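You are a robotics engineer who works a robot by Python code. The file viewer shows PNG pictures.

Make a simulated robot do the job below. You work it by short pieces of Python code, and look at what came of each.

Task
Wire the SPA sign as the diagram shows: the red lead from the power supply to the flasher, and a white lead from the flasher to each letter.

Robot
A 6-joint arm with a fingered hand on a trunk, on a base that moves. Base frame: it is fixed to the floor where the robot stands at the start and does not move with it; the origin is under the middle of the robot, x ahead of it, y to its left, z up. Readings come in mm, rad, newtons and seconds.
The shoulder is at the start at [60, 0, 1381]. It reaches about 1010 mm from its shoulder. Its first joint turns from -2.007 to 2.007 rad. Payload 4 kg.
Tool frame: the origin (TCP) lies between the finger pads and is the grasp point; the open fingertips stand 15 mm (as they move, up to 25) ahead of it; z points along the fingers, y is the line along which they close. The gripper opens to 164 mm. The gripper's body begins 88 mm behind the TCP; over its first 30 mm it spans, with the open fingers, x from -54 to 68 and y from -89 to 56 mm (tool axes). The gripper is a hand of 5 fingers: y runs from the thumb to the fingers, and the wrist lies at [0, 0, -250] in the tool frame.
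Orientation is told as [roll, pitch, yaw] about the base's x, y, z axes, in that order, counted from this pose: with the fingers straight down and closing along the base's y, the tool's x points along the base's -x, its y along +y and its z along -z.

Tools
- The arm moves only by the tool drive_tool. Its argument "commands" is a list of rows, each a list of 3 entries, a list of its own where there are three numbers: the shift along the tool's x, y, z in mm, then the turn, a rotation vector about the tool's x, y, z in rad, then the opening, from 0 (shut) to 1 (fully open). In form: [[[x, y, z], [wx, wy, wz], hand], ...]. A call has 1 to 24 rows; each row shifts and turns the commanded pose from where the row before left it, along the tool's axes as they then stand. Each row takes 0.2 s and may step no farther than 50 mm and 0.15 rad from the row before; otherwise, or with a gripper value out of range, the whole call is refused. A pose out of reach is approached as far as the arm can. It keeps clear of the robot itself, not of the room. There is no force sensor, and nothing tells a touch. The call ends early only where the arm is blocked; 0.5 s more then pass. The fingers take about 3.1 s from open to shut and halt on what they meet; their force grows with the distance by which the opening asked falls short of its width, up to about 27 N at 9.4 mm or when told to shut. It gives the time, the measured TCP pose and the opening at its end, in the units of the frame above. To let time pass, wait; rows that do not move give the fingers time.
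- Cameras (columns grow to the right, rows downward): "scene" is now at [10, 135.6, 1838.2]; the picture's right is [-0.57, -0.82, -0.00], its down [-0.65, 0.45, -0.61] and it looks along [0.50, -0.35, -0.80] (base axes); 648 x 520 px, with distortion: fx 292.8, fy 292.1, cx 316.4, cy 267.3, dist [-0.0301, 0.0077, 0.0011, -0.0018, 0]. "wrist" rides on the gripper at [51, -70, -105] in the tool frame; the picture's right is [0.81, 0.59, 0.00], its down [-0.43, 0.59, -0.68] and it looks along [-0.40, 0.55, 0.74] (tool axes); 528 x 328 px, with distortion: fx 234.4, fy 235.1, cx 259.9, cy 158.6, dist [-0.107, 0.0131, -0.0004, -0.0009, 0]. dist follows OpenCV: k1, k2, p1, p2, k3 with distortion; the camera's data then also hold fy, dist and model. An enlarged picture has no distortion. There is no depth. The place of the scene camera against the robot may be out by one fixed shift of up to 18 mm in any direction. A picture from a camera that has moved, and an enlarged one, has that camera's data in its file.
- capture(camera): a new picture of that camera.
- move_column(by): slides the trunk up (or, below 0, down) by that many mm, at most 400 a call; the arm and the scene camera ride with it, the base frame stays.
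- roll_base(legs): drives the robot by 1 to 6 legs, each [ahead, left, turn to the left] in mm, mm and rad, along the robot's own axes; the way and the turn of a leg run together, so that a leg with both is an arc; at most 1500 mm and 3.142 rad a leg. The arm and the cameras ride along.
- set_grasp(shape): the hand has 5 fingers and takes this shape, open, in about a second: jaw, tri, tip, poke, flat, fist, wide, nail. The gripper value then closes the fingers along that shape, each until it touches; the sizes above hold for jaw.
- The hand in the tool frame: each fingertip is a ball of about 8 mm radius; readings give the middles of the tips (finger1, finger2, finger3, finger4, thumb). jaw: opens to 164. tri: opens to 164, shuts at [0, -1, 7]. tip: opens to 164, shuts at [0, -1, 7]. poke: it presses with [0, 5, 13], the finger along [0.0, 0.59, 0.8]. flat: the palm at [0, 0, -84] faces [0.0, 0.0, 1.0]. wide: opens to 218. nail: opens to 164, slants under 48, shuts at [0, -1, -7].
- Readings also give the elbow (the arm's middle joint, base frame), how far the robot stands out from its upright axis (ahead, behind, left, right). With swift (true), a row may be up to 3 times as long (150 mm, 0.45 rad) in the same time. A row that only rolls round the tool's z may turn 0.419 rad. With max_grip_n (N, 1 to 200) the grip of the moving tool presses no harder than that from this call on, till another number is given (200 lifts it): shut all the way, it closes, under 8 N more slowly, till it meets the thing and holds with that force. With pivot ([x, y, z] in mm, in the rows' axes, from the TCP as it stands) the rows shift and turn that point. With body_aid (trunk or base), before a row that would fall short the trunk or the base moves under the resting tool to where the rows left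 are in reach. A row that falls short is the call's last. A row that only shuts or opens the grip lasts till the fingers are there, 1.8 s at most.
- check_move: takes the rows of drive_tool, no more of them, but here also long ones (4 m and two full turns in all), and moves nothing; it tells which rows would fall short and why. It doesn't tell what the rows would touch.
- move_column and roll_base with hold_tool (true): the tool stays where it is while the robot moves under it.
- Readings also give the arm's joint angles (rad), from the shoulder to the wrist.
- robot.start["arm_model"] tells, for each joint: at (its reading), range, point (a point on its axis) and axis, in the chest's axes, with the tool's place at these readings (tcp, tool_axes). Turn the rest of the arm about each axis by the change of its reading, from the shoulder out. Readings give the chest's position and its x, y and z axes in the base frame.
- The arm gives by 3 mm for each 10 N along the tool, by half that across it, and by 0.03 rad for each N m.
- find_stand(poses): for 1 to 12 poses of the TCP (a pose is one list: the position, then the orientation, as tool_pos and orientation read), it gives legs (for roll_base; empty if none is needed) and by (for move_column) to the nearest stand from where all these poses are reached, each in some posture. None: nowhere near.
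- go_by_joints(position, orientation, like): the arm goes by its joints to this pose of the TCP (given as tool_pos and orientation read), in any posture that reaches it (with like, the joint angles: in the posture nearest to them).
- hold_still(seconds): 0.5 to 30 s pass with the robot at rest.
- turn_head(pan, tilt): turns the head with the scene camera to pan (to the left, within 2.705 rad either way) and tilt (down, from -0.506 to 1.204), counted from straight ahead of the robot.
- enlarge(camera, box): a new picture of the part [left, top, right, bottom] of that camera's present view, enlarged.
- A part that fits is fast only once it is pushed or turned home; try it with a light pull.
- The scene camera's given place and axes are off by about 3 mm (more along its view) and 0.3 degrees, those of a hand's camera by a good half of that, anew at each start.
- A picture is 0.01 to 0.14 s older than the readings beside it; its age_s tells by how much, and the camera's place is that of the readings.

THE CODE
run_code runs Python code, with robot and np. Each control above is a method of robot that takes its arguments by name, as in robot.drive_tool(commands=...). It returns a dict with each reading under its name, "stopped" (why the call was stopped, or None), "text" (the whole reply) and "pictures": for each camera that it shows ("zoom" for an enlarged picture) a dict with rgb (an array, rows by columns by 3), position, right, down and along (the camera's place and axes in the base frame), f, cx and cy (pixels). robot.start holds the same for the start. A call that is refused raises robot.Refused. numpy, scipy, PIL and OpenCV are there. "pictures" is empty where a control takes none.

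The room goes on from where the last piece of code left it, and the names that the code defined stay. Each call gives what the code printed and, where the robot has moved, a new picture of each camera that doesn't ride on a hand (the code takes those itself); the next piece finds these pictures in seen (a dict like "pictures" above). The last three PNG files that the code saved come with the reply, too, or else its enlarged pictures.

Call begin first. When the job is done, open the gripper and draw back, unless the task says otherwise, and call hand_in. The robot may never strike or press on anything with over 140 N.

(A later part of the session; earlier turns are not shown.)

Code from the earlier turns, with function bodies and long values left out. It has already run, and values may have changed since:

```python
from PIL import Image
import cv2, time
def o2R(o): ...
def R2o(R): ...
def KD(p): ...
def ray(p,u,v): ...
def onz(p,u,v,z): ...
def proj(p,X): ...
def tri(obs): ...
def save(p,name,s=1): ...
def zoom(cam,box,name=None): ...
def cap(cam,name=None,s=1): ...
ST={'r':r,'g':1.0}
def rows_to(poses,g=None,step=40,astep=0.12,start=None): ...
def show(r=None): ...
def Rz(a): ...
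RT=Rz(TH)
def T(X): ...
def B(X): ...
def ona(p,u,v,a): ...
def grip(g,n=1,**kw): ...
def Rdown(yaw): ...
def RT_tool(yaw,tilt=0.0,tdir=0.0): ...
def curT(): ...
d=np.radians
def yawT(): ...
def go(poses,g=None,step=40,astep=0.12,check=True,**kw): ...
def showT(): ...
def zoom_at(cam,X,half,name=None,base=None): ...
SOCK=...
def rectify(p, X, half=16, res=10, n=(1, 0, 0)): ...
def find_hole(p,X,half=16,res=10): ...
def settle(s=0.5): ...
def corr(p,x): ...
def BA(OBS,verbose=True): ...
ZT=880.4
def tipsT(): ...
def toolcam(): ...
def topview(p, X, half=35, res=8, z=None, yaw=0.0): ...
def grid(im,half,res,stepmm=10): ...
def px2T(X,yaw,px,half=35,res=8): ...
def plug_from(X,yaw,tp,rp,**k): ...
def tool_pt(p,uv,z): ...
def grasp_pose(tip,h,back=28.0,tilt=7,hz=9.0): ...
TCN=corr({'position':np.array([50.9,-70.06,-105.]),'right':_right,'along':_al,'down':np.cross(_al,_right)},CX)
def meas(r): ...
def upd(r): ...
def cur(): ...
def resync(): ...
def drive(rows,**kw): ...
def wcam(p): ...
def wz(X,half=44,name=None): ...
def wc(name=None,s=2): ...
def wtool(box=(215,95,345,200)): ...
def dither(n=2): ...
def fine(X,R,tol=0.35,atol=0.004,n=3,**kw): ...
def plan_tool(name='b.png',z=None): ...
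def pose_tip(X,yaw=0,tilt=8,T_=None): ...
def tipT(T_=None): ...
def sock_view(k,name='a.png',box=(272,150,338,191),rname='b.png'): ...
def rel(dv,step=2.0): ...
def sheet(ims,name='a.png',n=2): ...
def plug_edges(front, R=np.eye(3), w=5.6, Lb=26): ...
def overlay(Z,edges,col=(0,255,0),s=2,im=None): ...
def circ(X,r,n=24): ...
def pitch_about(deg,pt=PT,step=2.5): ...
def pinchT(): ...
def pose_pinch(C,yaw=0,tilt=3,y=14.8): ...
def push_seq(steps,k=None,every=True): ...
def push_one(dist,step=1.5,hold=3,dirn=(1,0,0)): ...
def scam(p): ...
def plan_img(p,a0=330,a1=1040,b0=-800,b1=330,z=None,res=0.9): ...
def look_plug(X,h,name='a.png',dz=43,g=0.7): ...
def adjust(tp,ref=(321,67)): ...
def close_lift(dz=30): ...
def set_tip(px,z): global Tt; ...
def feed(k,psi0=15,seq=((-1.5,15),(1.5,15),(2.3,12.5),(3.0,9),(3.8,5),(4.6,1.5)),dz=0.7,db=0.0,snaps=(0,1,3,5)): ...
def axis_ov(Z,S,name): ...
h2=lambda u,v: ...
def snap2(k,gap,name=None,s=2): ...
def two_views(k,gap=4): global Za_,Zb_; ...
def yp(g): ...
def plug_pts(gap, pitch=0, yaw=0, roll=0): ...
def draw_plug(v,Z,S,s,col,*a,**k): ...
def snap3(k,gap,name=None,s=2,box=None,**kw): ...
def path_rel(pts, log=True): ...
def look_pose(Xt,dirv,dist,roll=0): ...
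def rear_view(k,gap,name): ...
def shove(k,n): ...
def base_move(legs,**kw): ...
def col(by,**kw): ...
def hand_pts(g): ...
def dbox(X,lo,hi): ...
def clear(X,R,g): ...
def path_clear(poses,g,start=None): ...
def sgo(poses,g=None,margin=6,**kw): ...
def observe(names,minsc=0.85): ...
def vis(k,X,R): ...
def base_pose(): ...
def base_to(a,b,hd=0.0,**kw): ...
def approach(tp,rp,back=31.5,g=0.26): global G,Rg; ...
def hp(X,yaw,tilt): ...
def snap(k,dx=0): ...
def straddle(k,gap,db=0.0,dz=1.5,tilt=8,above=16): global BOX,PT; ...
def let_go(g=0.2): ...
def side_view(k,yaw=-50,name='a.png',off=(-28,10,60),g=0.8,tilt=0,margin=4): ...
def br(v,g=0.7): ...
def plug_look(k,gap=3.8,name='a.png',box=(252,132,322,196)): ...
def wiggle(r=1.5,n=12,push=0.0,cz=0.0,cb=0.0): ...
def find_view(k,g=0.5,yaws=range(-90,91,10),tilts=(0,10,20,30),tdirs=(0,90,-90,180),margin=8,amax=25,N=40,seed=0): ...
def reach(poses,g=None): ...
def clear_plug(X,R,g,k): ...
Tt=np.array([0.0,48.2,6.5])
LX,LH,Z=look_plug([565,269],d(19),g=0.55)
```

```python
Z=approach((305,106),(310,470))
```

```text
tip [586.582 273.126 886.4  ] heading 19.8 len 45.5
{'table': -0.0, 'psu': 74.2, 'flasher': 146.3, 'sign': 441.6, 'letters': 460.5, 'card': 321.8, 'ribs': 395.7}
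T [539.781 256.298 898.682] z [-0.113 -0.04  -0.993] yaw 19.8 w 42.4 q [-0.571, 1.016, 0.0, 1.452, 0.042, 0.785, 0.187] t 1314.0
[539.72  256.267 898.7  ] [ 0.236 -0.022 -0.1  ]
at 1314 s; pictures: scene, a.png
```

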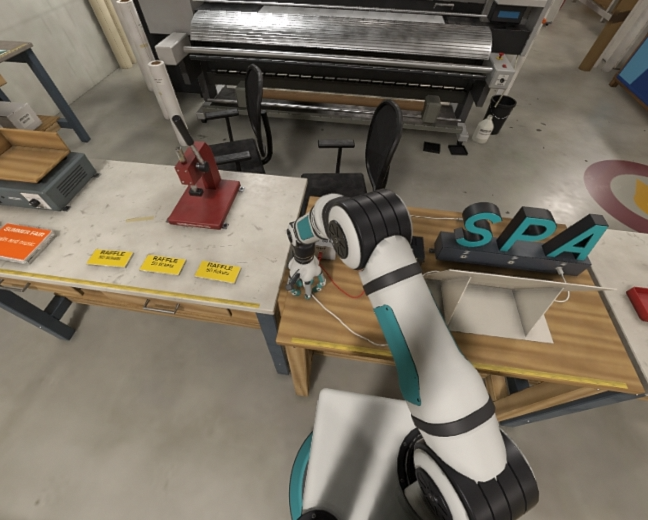

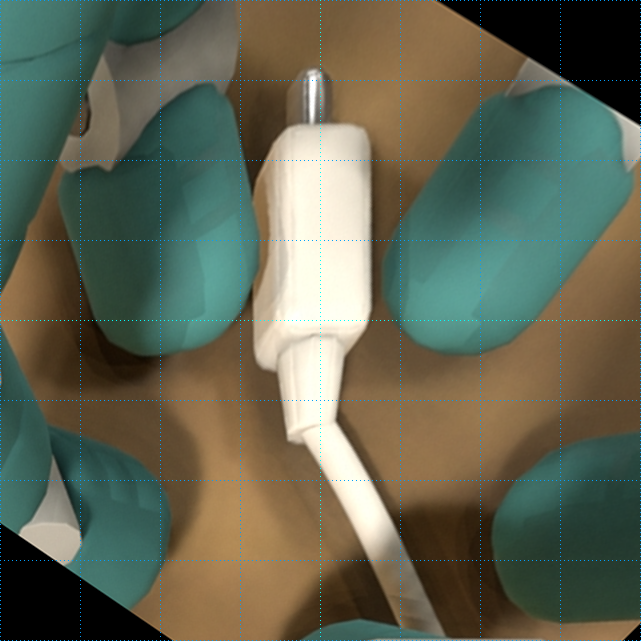

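```python
adjust((313,69),ref=(320,72))
ZL=close_lift()
```

```text
[[18.6, -6.3, 6.8], [11.6, 16.8, 7.0], [-11.7, 16.9, 7.2], [-18.1, -6.4, 7.0], [0.1, -20.4, 6.9]]
T [539.461 258.15  928.783] z [-0.111 -0.038 -0.993] yaw 19.9 w 22.8 q [-0.574, 0.955, 0.0, 1.477, 0.04, 0.822, 0.192] t 1319.2
[[18.6, -6.3, 6.8], [12.1, 15.0, 7.1], [-12.5, 16.8, 6.8], [-18.1, -6.4, 7.0], [0.1, -20.4, 6.9]]
at 1319 s; pictures: scene, a.png, b.png, c.png
```

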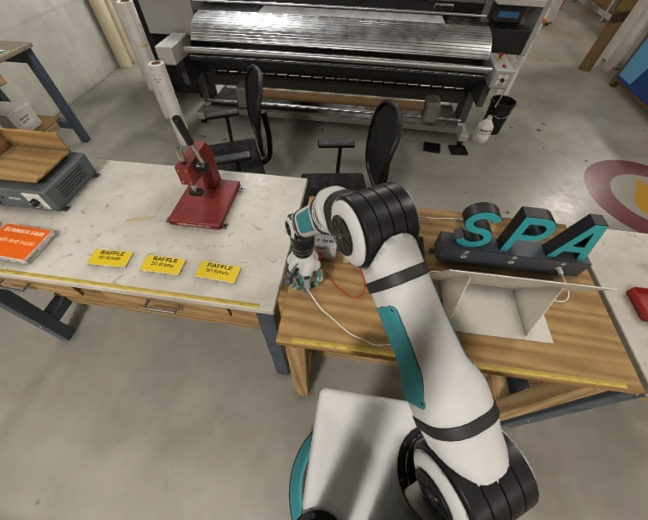

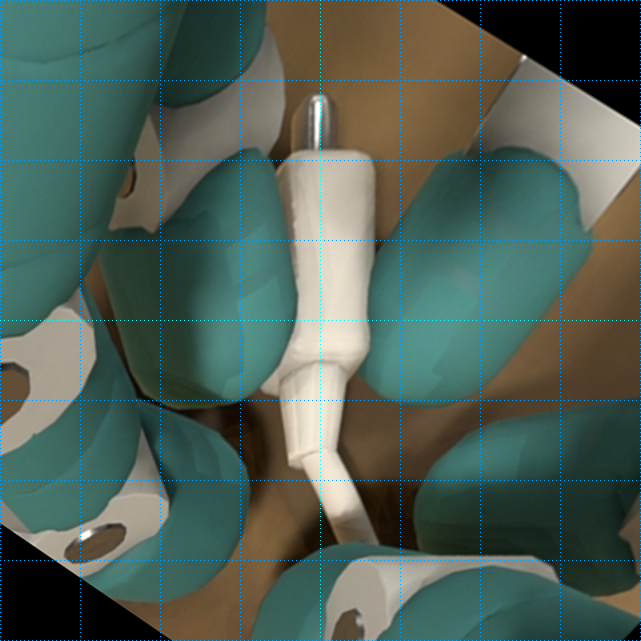

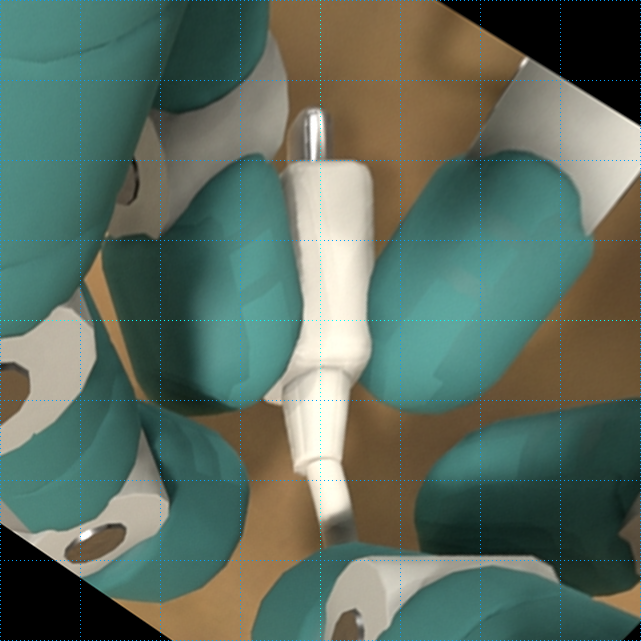

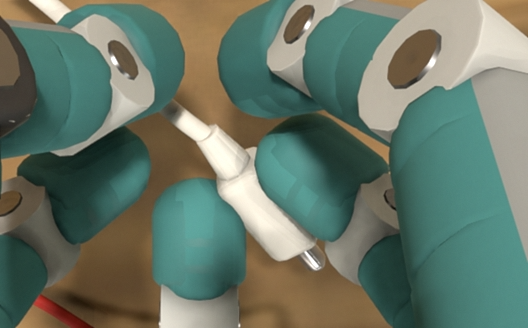

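```python
set_tip((310,108),ZL); 
cp=np.array(TCN['position']); ray=(Tt-cp)/np.linalg.norm(Tt-cp); PT=np.array([0,15.7,7.])
Tt=Tt+ray*(1.5/ray[2]); print(Tt, np.linalg.norm(Tt-PT))
P1=[hp([535,235,1020],15,10),hp([545,170,1170],10,30),hp([580,80,1330],5,45),hp([640,-20,1440],0,50)]
print(reach(P1))
go(P1,step=18,astep=0.07); settle(1); showT(); print(ST['r']['fingertips'][1:3])
save(zoom('wrist',(232,110,372,197)),'a.png')
```

```text
Tt [ 1.25  45.966  6.853]
[ 0.575 47.538  8.353] 31.872165871646633
every row is in reach
fingertips at the last pose, as now bent (base frame): [[597.0, -237.0, 1432.0], [607.0, -248.0, 1448.0], [599.0, -271.0, 1448.0], [584.0, -271.0, 1432.0], [582.0, -251.0, 1421.0]]
T [ 640.343  -18.569 1440.395] z [ 0.763 -0.001 -0.646] yaw -0.1 w 22.9 q [-0.11, -0.136, 0.0, 1.902, -0.164, 0.517, 0.213] t 1328.9
[[11.8, 16.3, 5.7], [-11.8, 15.8, 6.6]]
at 1329 s; pictures: scene, a.png
```

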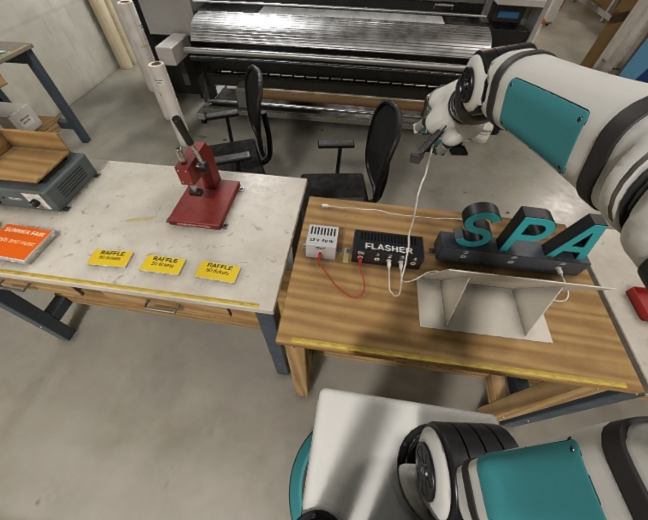

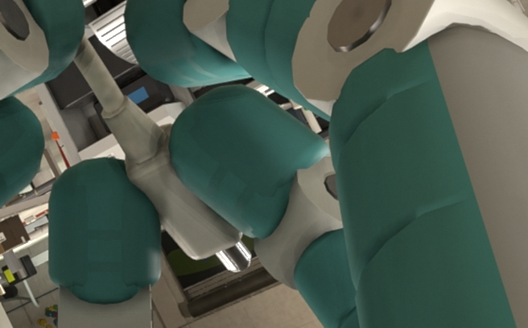

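```python
P1=[hp([700,-110,1430],0,45),hp([725,-230,1370],0,35),hp([725,-340,1290],0,22)]
print(reach(P1)); print([clear(X,R,0.14) for X,R in P1][-1])
go(P1,step=15,astep=0.06); settle(1); showT()
save(zoom('scene',(360,170,560,330)),'a.png',2)
```

```text
every row is in reach
fingertips at the last pose, as now bent (base frame): [[553.0, -565.0, 1283.0], [569.0, -579.0, 1292.0], [561.0, -601.0, 1291.0], [539.0, -600.0, 1283.0], [534.0, -578.0, 1277.0]]
{'table': 387.3, 'psu': 580.7, 'flasher': 367.6, 'sign': 320.3, 'letters': 153.4, 'card': 214.2, 'ribs': 260.5}
T [ 725.712 -341.703 1290.714] z [ 0.375 -0.005 -0.927] yaw -0.1 w 22.5 q [0.449, 0.602, 0.0, 1.147, 0.185, 1.049, -0.515] t 1337.2
at 1337 s; pictures: scene, a.png
```

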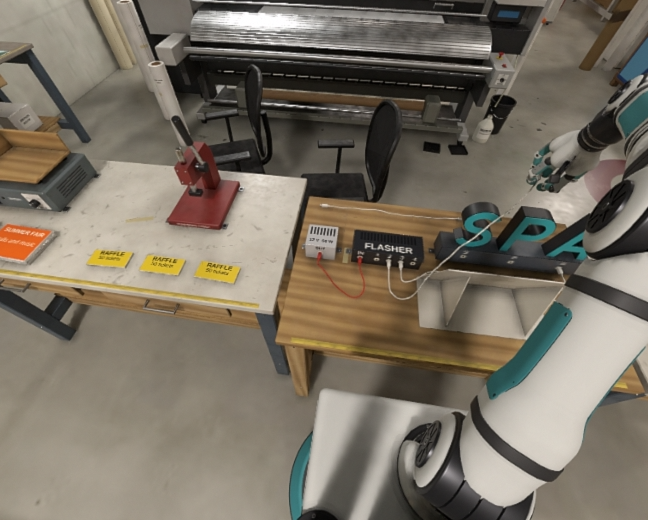

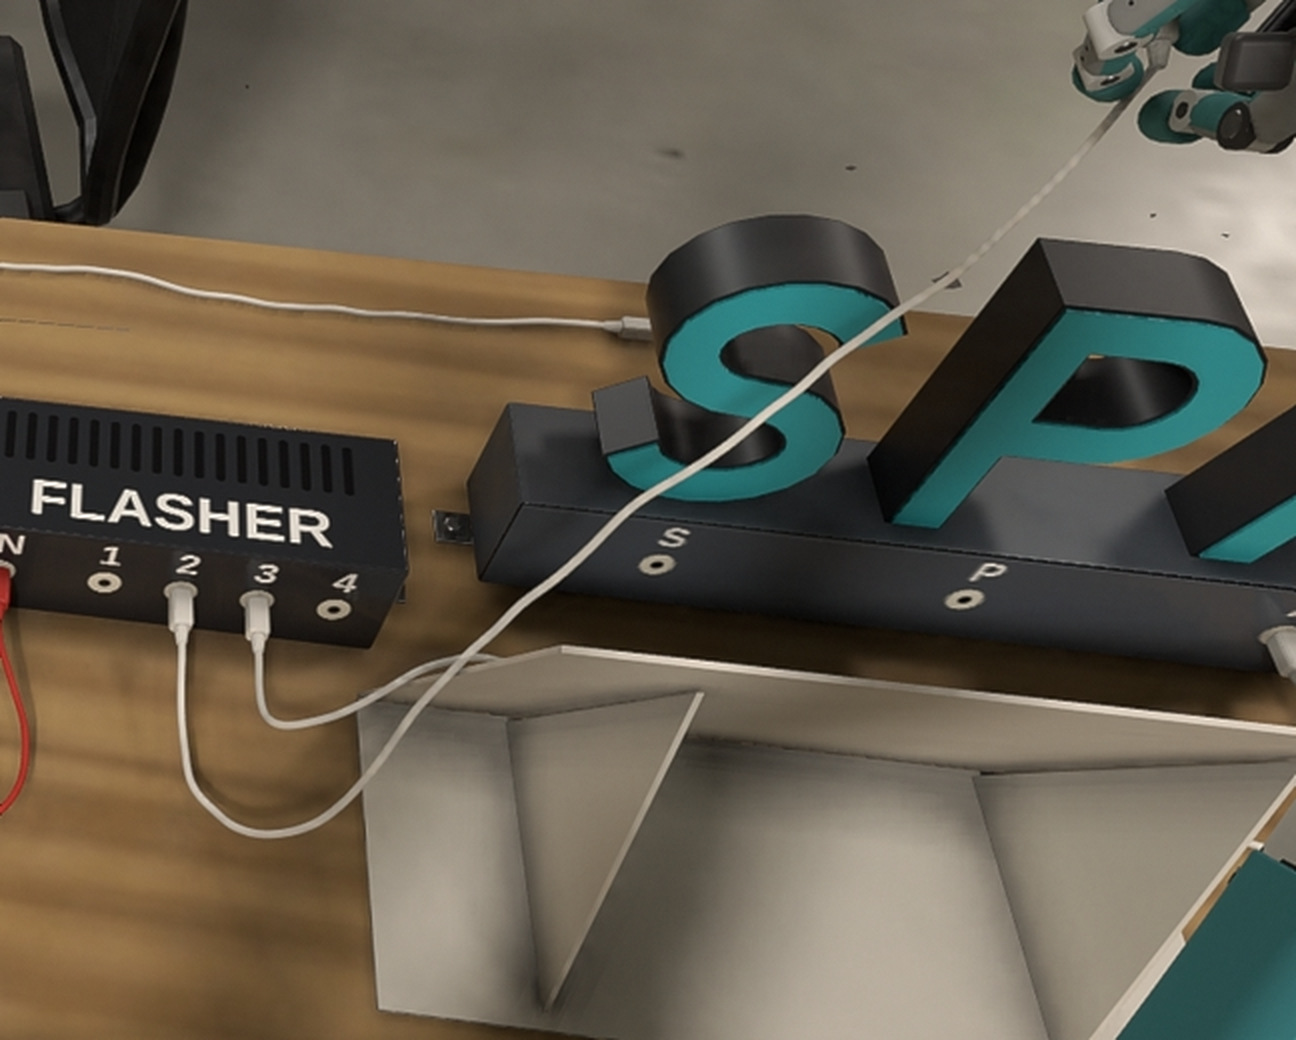

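```python
base_to(25,-290,hold_tool=True); showT()
S=SOCK['P']
def arm_card():
    p,R=curT(); w=p+R@np.array([0,0,-250.]); e=T(ST['r']['elbow']); 
    t=np.linspace(0,1,40)[:,None]; L=w*(1-t)+e*t
    dd=np.linalg.norm(L-np.stack([np.full(40,505.),np.clip(L[:,1],-548,-127),np.full(40,1143.)],1),axis=1)
    print('forearm axis to card top',dd.min().round(),'elbow',e.round())
arm_card()
for tilt in (6,8):
  for dz,da in ((290,-8),(220,-12),(160,-15),(100,-15),(50,-10),(20,-7),(0,-6),(4,2),(4,5)):
    X,R=pose_tip(S+[da,0,dz],yaw=0.5,tilt=tilt); c=clear(X,R,0.14); print(tilt,dz,da,X.round(),{k:c[k] for k in ('sign','letters','card')})
```

```text
stopped None chest [  24.596 -288.399 1288.3  ] hd [-85.3, -277.9, -0.383]
T [ 726.305 -341.185 1290.301] z [ 0.375 -0.006 -0.927] yaw -0.2 w 22.7 q [0.084, 0.333, 0.0, 1.545, 0.037, 0.88, -0.105] t 1342.6
forearm axis to card top 398.0 elbow [ 236. -304. 1610.]
6 290 -8 [ 695. -464. 1208.] {'sign': 247.5, 'letters': 85.5, 'card': 153.9}
6 220 -12 [ 691. -464. 1138.] {'sign': 179.6, 'letters': 40.3, 'card': 113.9}
6 160 -15 [ 688. -464. 1078.] {'sign': 123.0, 'letters': 25.4, 'card': 79.9}
6 100 -15 [ 688. -464. 1018.] {'sign': 69.8, 'letters': 24.1, 'card': 49.6}
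6 50 -10 [ 693. -464.  968.] {'sign': 32.6, 'letters': 19.1, 'card': 28.6}
6 20 -7 [ 696. -464.  938.] {'sign': 17.1, 'letters': 16.1, 'card': 16.0}
6 0 -6 [ 697. -464.  918.] {'sign': 11.0, 'letters': 15.1, 'card': 6.7}
6 4 2 [ 705. -464.  922.] {'sign': 4.4, 'letters': 7.1, 'card': 15.7}
6 4 5 [ 708. -464.  922.] {'sign': 1.8, 'letters': 4.1, 'card': 18.3}
8 290 -8 [ 695. -464. 1207.] {'sign': 246.4, 'letters': 84.5, 'card': 150.6}
8 220 -12 [ 691. -464. 1137.] {'sign': 178.5, 'letters': 40.2, 'card': 110.9}
8 160 -15 [ 688. -464. 1077.] {'sign': 121.9, 'letters': 27.0, 'card': 74.3}
8 100 -15 [ 688. -464. 1017.] {'sign': 68.9, 'letters': 27.0, 'card': 44.0}
8 50 -10 [ 693. -464.  967.] {'sign': 32.2, 'letters': 22.0, 'card': 23.0}
8 20 -7 [ 696. -464.  937.] {'sign': 17.6, 'letters': 19.0, 'card': 10.4}
8 0 -6 [ 697. -464.  917.] {'sign': 12.2, 'letters': 18.0, 'card': 1.1}
8 4 2 [ 705. -464.  921.] {'sign': 5.4, 'letters': 10.0, 'card': 10.1}
8 4 5 [ 708. -464.  921.] {'sign': 2.7, 'letters': 7.0, 'card': 12.7}
at 1343 s; pictures: scene
```

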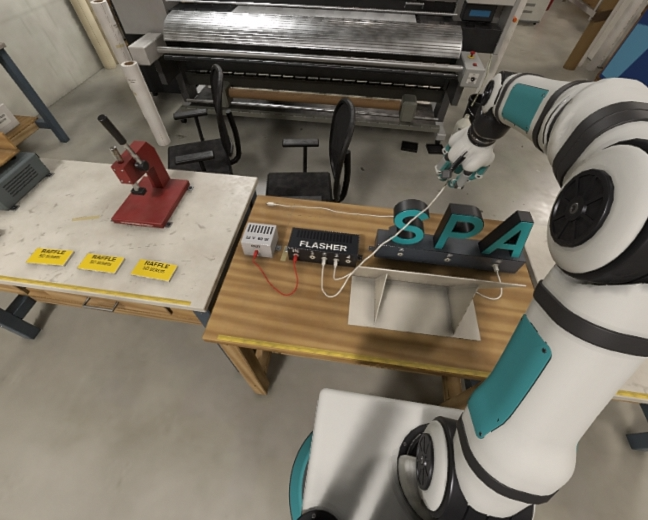

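```python
P1=[hp([705,-420,1215],0,12),pose_tip(S+[-13,0,200],yaw=0.5,tilt=5),pose_tip(S+[-14,0,100],yaw=0.5,tilt=5)]
sgo(P1,step=12,astep=0.05); settle(1); showT(); arm_card()
save(zoom('scene',(300,200,500,360)),'a.png',2)
save(wcam(cap('wrist')),'b.png',2)
```

```text
T [ 687.693 -464.998 1018.559] z [ 0.085 -0.002 -0.996] yaw 0.3 w 23.3 q [0.286, 0.791, 0.0, 1.504, 0.033, 0.761, -0.321] t 1350.4
forearm axis to card top 197.0 elbow [ 351. -370. 1510.]
at 1350 s; pictures: scene, a.png, b.png
```

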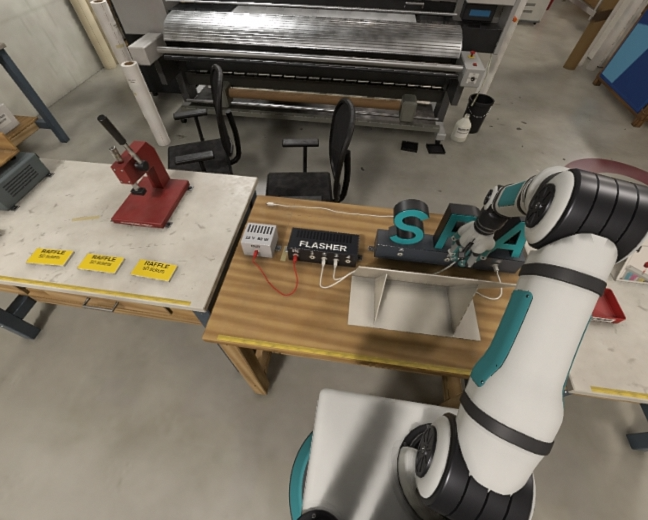

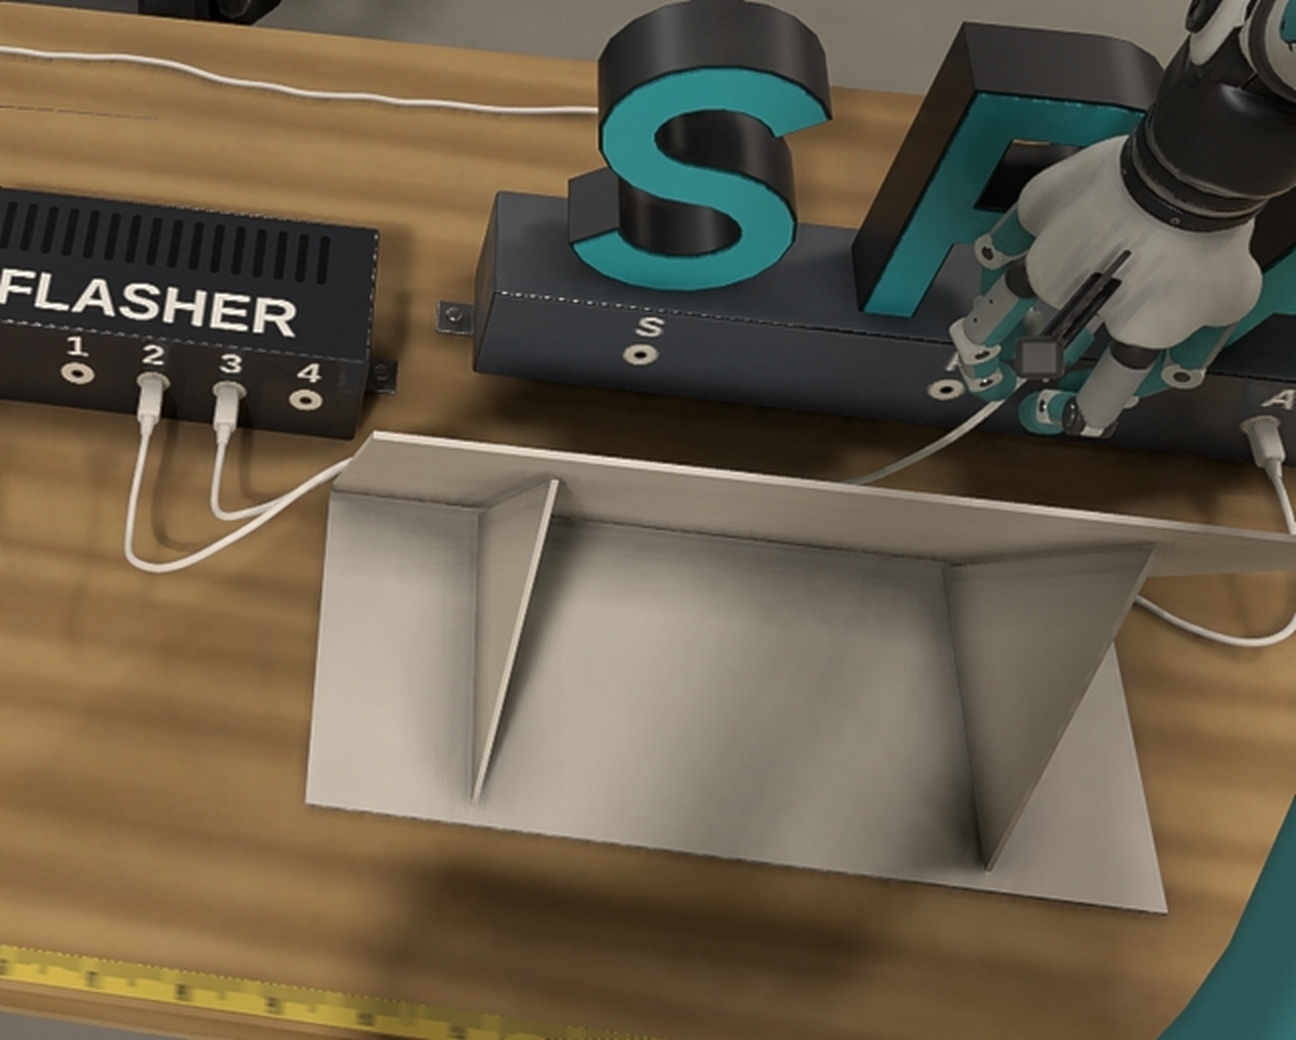

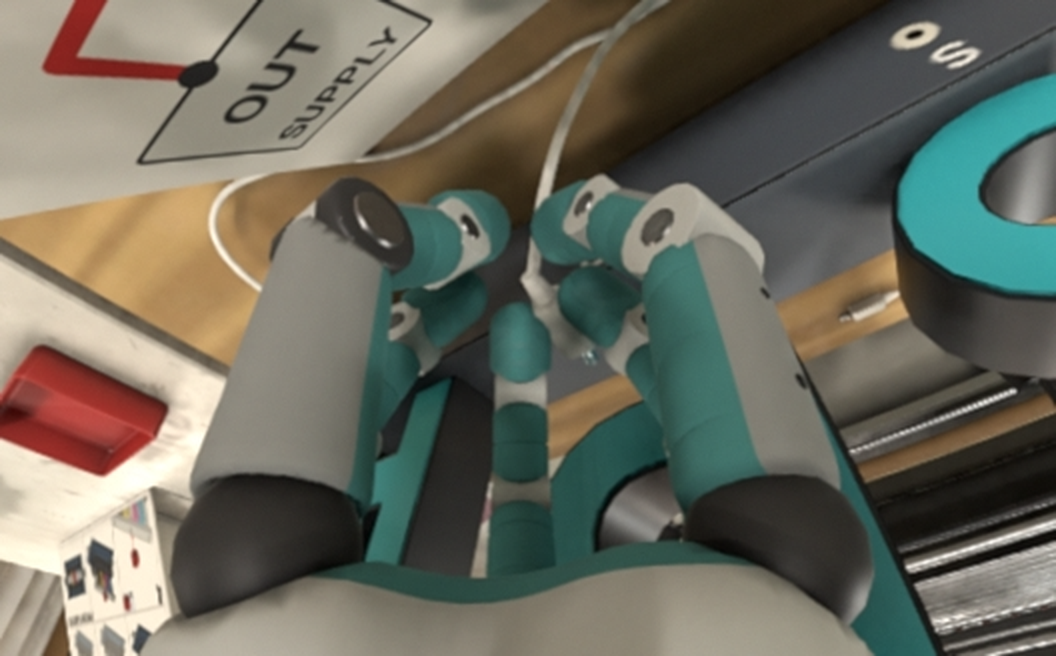

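```python
def tool_plug(name='a.png',box=(244,124,334,190),T_=None,s=2):
    Z=wcam(zoom('wrist',box)); p,R=cur(); v=br(Z['rgb'],0.7)
    v=np.array(Image.fromarray(v).resize((528*s,328*s),Image.LANCZOS))
    Tq=Tt if T_ is None else T_
    u=(Tq-PT)/np.linalg.norm(Tq-PT)
    for q,c in [(Tq,(0,255,0)),(PT,(255,0,0)),(Tq-u*45.5,(0,255,255)),(Tq-u*9,(255,255,0))]:
        x=(proj(Z,p+R@q)[0]+0.5)*s-0.5; cv2.drawMarker(v,(int(round(x[0])),int(round(x[1]))),c,cv2.MARKER_CROSS,16,1); print(q.round(1),x.round())
    Image.fromarray(v).save(name); ST['Z']=Z; return Z
Z=tool_plug(); print(ST['r']['fingertips'])
```

```text
[ 0.6 47.5  8.4] [623. 567.]
[ 0.  15.7  7. ] [378. 322.]
[-0.2  2.1  6.4] [254. 199.]
[ 0.4 38.5  8. ] [560. 503.]
[[18.6, -6.3, 6.8], [12.2, 16.0, 5.6], [-10.6, 15.2, 5.3], [-18.1, -6.4, 7.0], [0.1, -20.4, 6.9]]
at 1350 s; pictures: a.png
```

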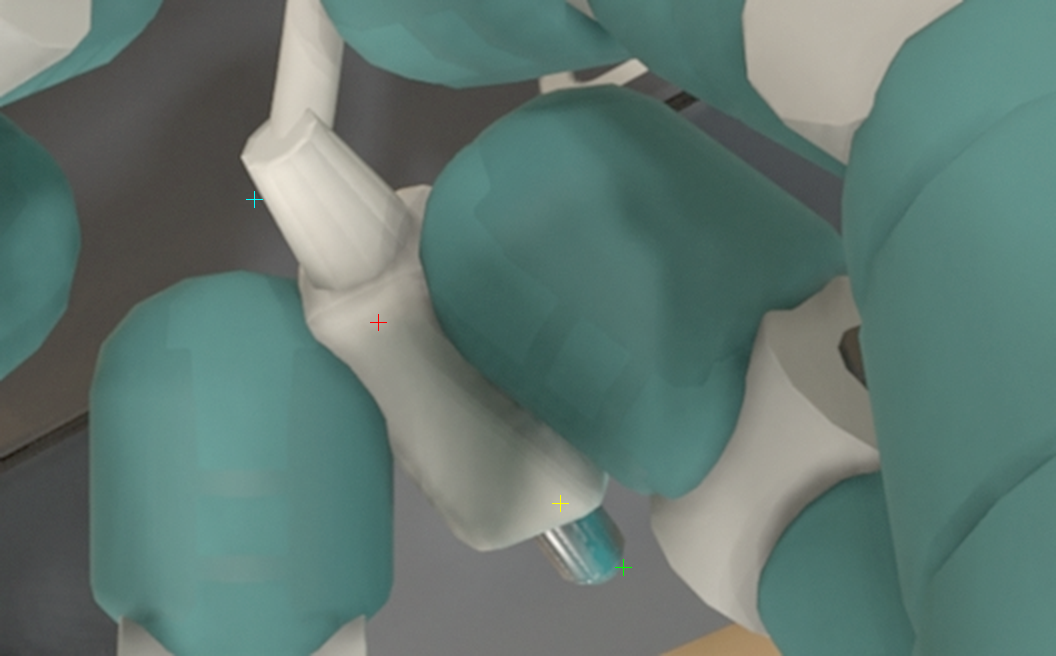

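```python
from scipy.optimize import least_squares
def fit_plug(Z,tip_px,rel_px,x0=0.2,s=2,name='a.png',L=45.3,roll=0):
    p,R=cur()
    def pts(x):
        tip=x[:3]; u=np.array([np.sin(x[3])*np.cos(x[4]),np.cos(x[3])*np.cos(x[4]),np.sin(x[4])]); return tip,u
    def f(x):
        tip,u=pts(x); a=(proj(Z,p+R@tip)[0]+0.5)*s-0.5-tip_px; b=(proj(Z,p+R@(tip-L*u))[0]+0.5)*s-0.5-rel_px
        c=tip-u*(tip[1]-15.7)/u[1]
        return np.r_[a/3,b/3,(c[0]-x0)/0.5,(c[2]-8)/3]
    r=least_squares(f,[0,47.5,7,0,0]); tip,u=pts(r.x); c=tip-u*(tip[1]-15.7)/u[1]
    print('tip',tip.round(1),'yaw',np.degrees(r.x[3]).round(1),'pitch(down)',np.degrees(r.x[4]).round(1),'at pinch',c.round(1),'res',r.fun.round(1))
    v=np.array(Image.fromarray(br(Z['rgb'],0.7)).resize((528*s,328*s),Image.LANCZOS))
    ex=u; ey=np.cross([0,0,-1],ex); ey/=np.linalg.norm(ey); ez=np.cross(ex,ey); M=np.stack([ex,ey,ez],1)
    t=np.linspace(0,2*np.pi,16); pin=np.vstack([np.stack([np.full(16,x),rr*np.cos(t),rr*np.sin(t)],1) for x,rr in ((0,2.5),(6.5,2.5),(8.2,1.8),(9,0.5))])
    for P_ in list(plug_pts(0,roll=roll))+[pin]:
        Q=(P_-[9.0,0,0])@M.T+tip
        uu=((proj(Z,p+Q@R.T)+0.5)*s-0.5).astype(np.float32)
        cv2.polylines(v,[np.round(cv2.convexHull(uu)*8).astype(np.int32)],True,(0,255,0),1,cv2.LINE_AA,3)
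    Image.fromarray(v).save(name); return tip,u,c
tip,u,c=fit_plug(Z,(608,577),(279,135))
```

```text
tip [-1.  48.1  8.6] yaw -2.7 pitch(down) -5.5 at pinch [ 0.5 15.7 11.7] res [-0.1  0.  -0.1  0.1  0.6  1.2]
at 1350 s; pictures: a.png
```

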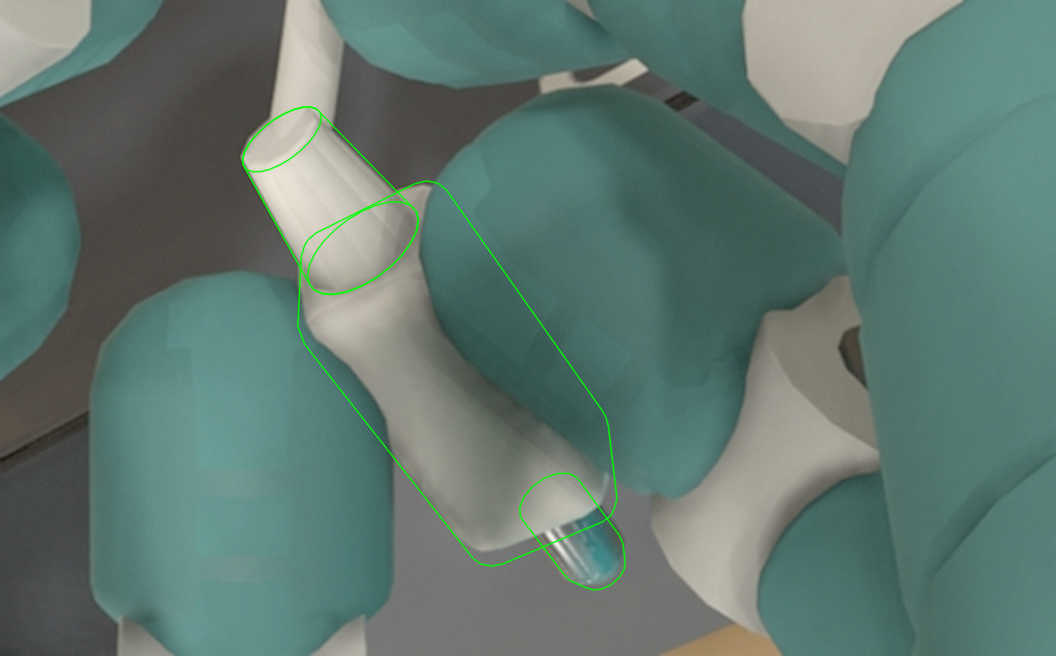

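```python
Tt=np.array([-0.8,47.9,8.2])
P1=[pose_tip(S+[-10,0,50],yaw=0.5,tilt=5),pose_tip(S+[-7,0,20],yaw=0.5,tilt=5)]
sgo(P1,step=10,astep=0.05); settle(); dither(2); fine(*P1[-1])
X,R=pose_tip(S+[-6.5,0,0.5],yaw=0.5,tilt=5); print(clear(X,R,0.14))
go([(X,R)],step=5); settle(); fine(X,R); showT(); arm_card()
Z,Y=sock_view('P',box=(268,152,348,202))
Z=tool_plug('c.png')
```

```text
{'table': 21.8, 'psu': 570.4, 'flasher': 265.8, 'sign': 11.2, 'letters': 14.3, 'card': 8.7, 'ribs': 63.9}
T [ 696.056 -462.104  919.314] z [ 0.087  0.001 -0.996] yaw 0.5 w 22.7 q [0.278, 0.995, 0.0, 1.424, 0.044, 0.637, -0.33] t 1363.8
forearm axis to card top 136.0 elbow [ 387. -379. 1448.]
hole [ 750.9 -463.2  914.5] 0.59 tip [ 744.494 -462.451  915.323] inn [ 0.251  0.477 -0.136]
[-0.8 47.9  8.2] [610. 578.]
[ 0.  15.7  7. ] [378. 322.]
[0.3 2.4 6.5] [264. 197.]
[-0.6 38.9  7.9] [550. 513.]
at 1364 s; pictures: scene, a.png, b.png, c.png
```

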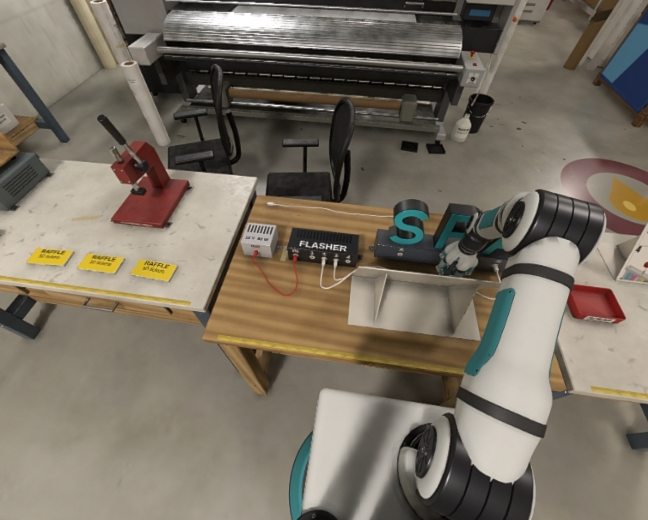

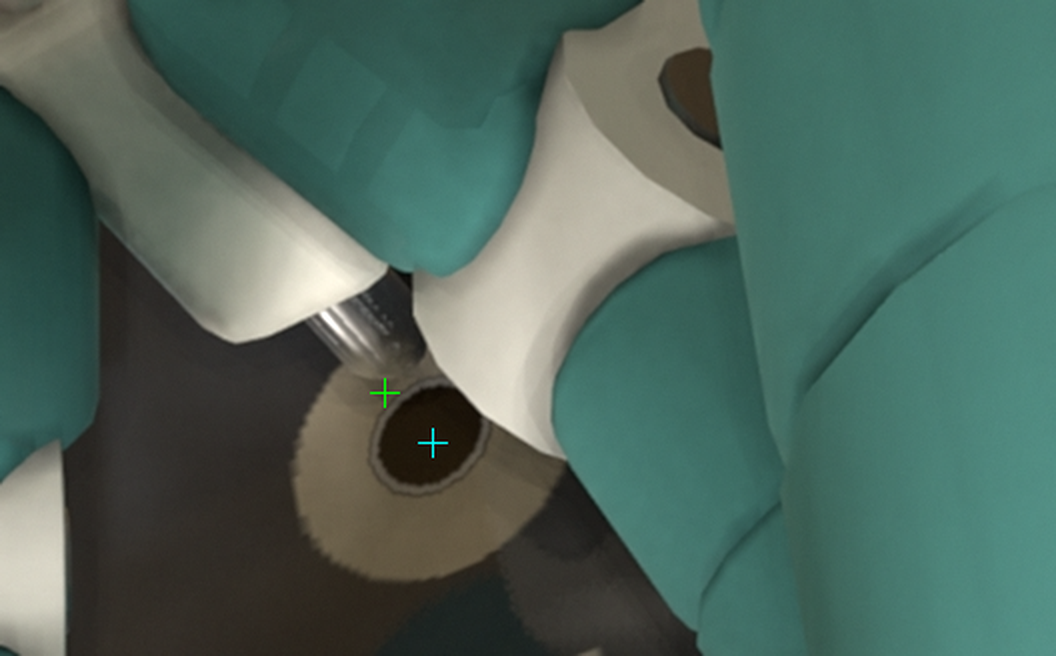

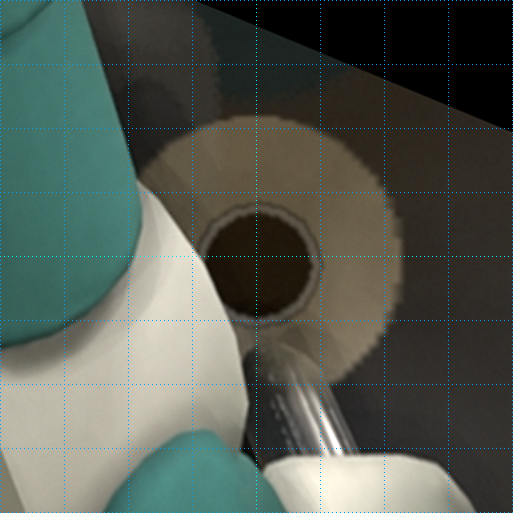

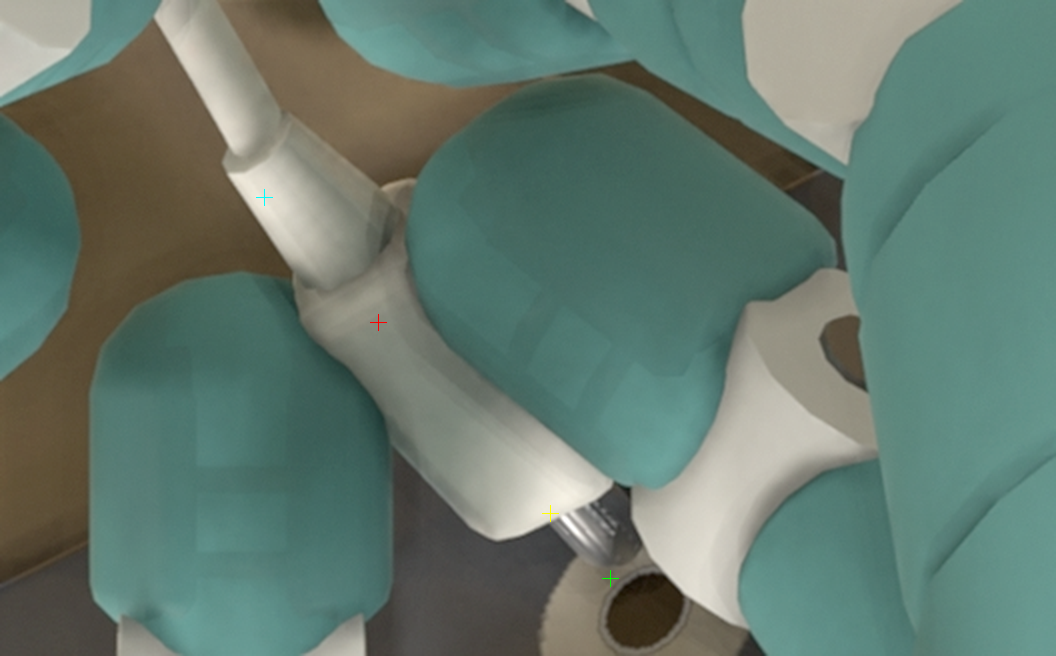

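```python
tip,u,c=fit_plug(Z,(627,558),(258,141),x0=0.0)
p,R=curT(); print(p+R@tip-Y, R@u)
tip2,u2,c2=fit_plug(Z,(627,558),(258,141),x0=0.6,name='b.png'); print(p+R@tip2-Y); print(ST['r']['fingertips'][1:3])
```

```text
tip [ 1.  47.5  9. ] yaw 1.3 pitch(down) -4.4 at pinch [ 0.2 15.7 11.4] res [-0.   0.  -0.1  0.1  0.4  1.1]
[-6.702  2.502 -0.016] [0.986 0.032 0.163]
tip [ 1.3 46.8  8.3] yaw 1.0 pitch(down) -3.6 at pinch [ 0.7 15.7 10.2] res [-0.   0.  -0.1  0.1  0.3  0.7]
[-7.543  2.829  0.657]
[[11.0, 15.7, 6.7], [-12.6, 15.2, 6.0]]
at 1364 s; pictures: a.png, b.png
```

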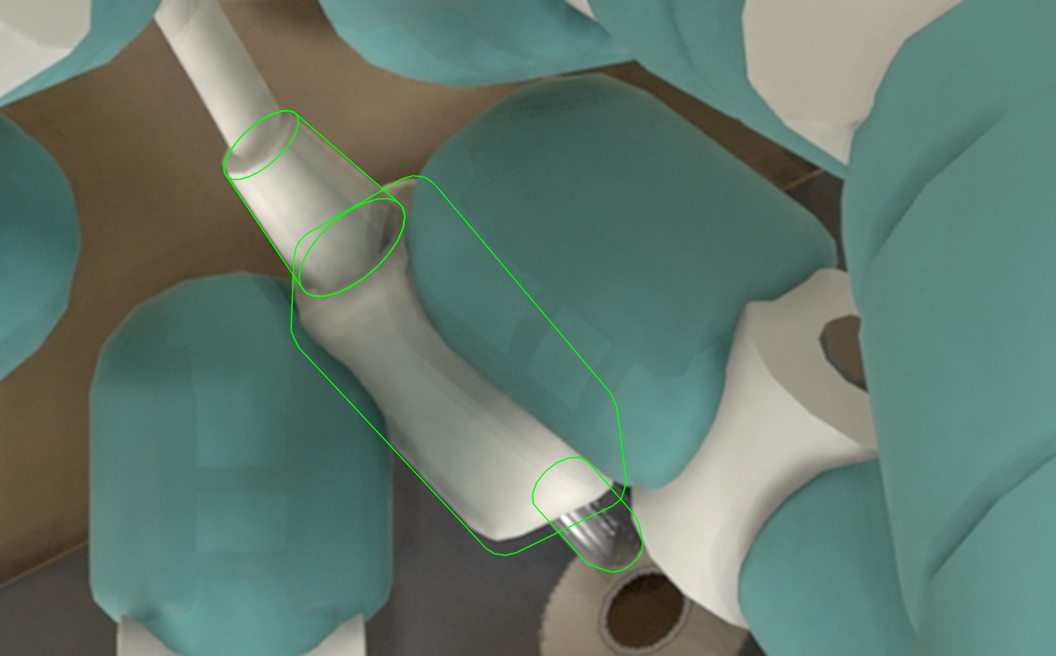

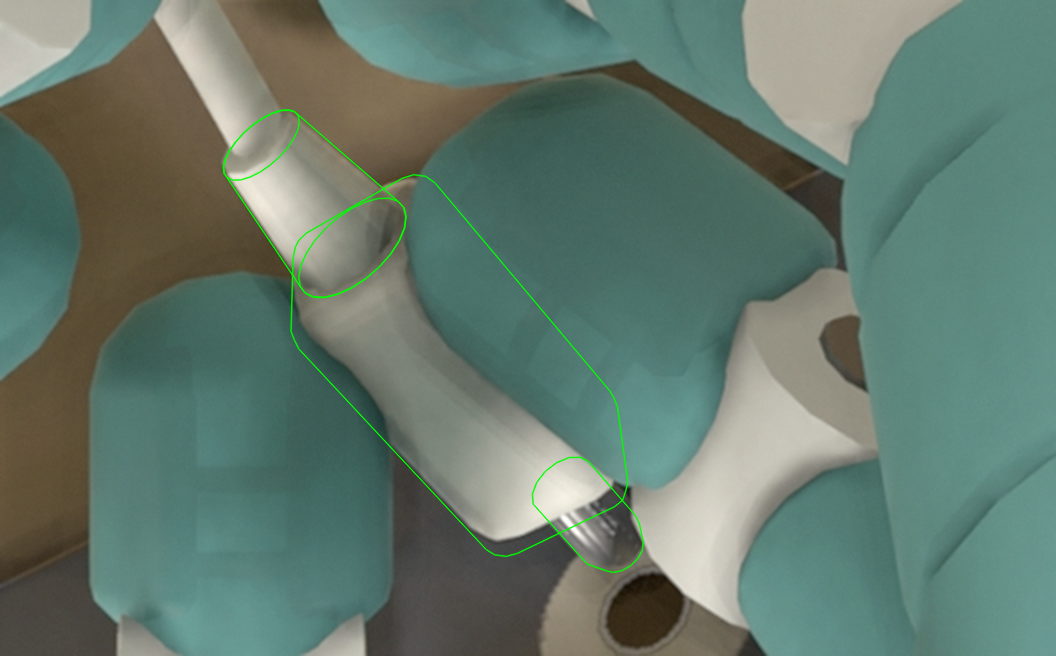

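```python
Tt=np.array([1.1,47.3,8.7]); SOCK['P']=np.array([750.9,-463.1,914.7]); S=SOCK['P']
rel(S+[-3.5,0,0.6]-tipT()); 
Z,Y=sock_view('P',box=(268,152,348,202),rname='b.png')
```

```text
hole [ 750.9 -464.7  915.8] 0.47 tip [ 747.485 -463.301  915.255] inn [ 0.239 -0.453 -0.113]
at 1366 s; pictures: scene, a.png, b.png
```

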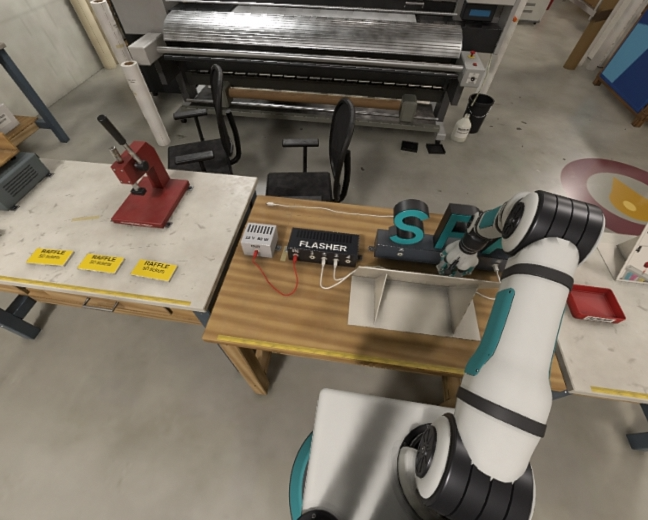

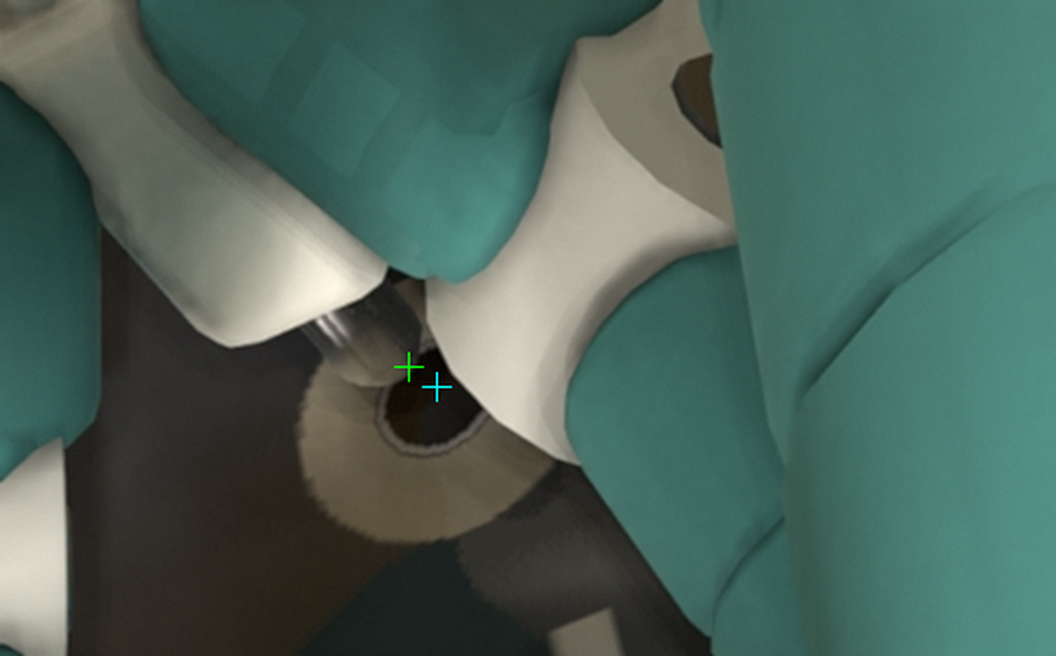

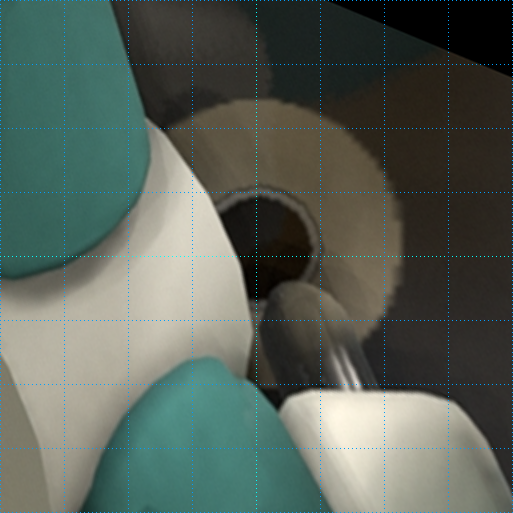

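```python
Tt=np.array([0.7,47.3,8.6]); BOX=(250,130,344,188)
ims=feed('P',psi0=10,seq=((-1.5,10),(1.5,10),(2.3,8),(3.0,5.5),(3.8,3),(4.6,0)),dz=1.0); sheet(ims)
print('tip',tipT()-SOCK['P'],'pinch',pinchT()-SOCK['P']); p,R=curT(); print(clear(p,RT@R,0.14))
plug_look('P',gap=5,name='b.png')
```

```text
pinch-sock [-33.102  -0.679  -0.239] inn [-0.148  0.742 -0.193] [[11.1, 15.1, 5.5], [-10.3, 15.9, 5.7]]
pinch-sock [-30.174  -0.932  -0.452] inn [-0.079  0.149 -0.774] [[11.2, 14.2, 8.1], [-10.7, 15.3, 7.2]]
pinch-sock [-28.981  -0.7     2.216] inn [-0.986  0.846 -0.262] [[10.9, 16.1, 7.1], [-13.3, 16.3, 5.5]]
pinch-sock [-27.342  -1.143   5.296] inn [-1.446 -0.2    0.099] [[11.6, 16.4, 7.4], [-11.6, 16.0, 6.0]]
tip [ 4.27  -0.107  6.424] pinch [-27.342  -1.143   5.296]
{'table': 28.1, 'psu': 572.1, 'flasher': 268.7, 'sign': 2.3, 'letters': 2.8, 'card': 21.7, 'ribs': 72.2}
relief end [281.259  57.305] pinch [-27.342  -1.143   5.296] meas-est [-1.199 -0.166  0.082] [[11.6, 16.4, 7.4], [-11.6, 16.0, 6.0]]
at 1374 s; pictures: scene, a.png, b.png
```

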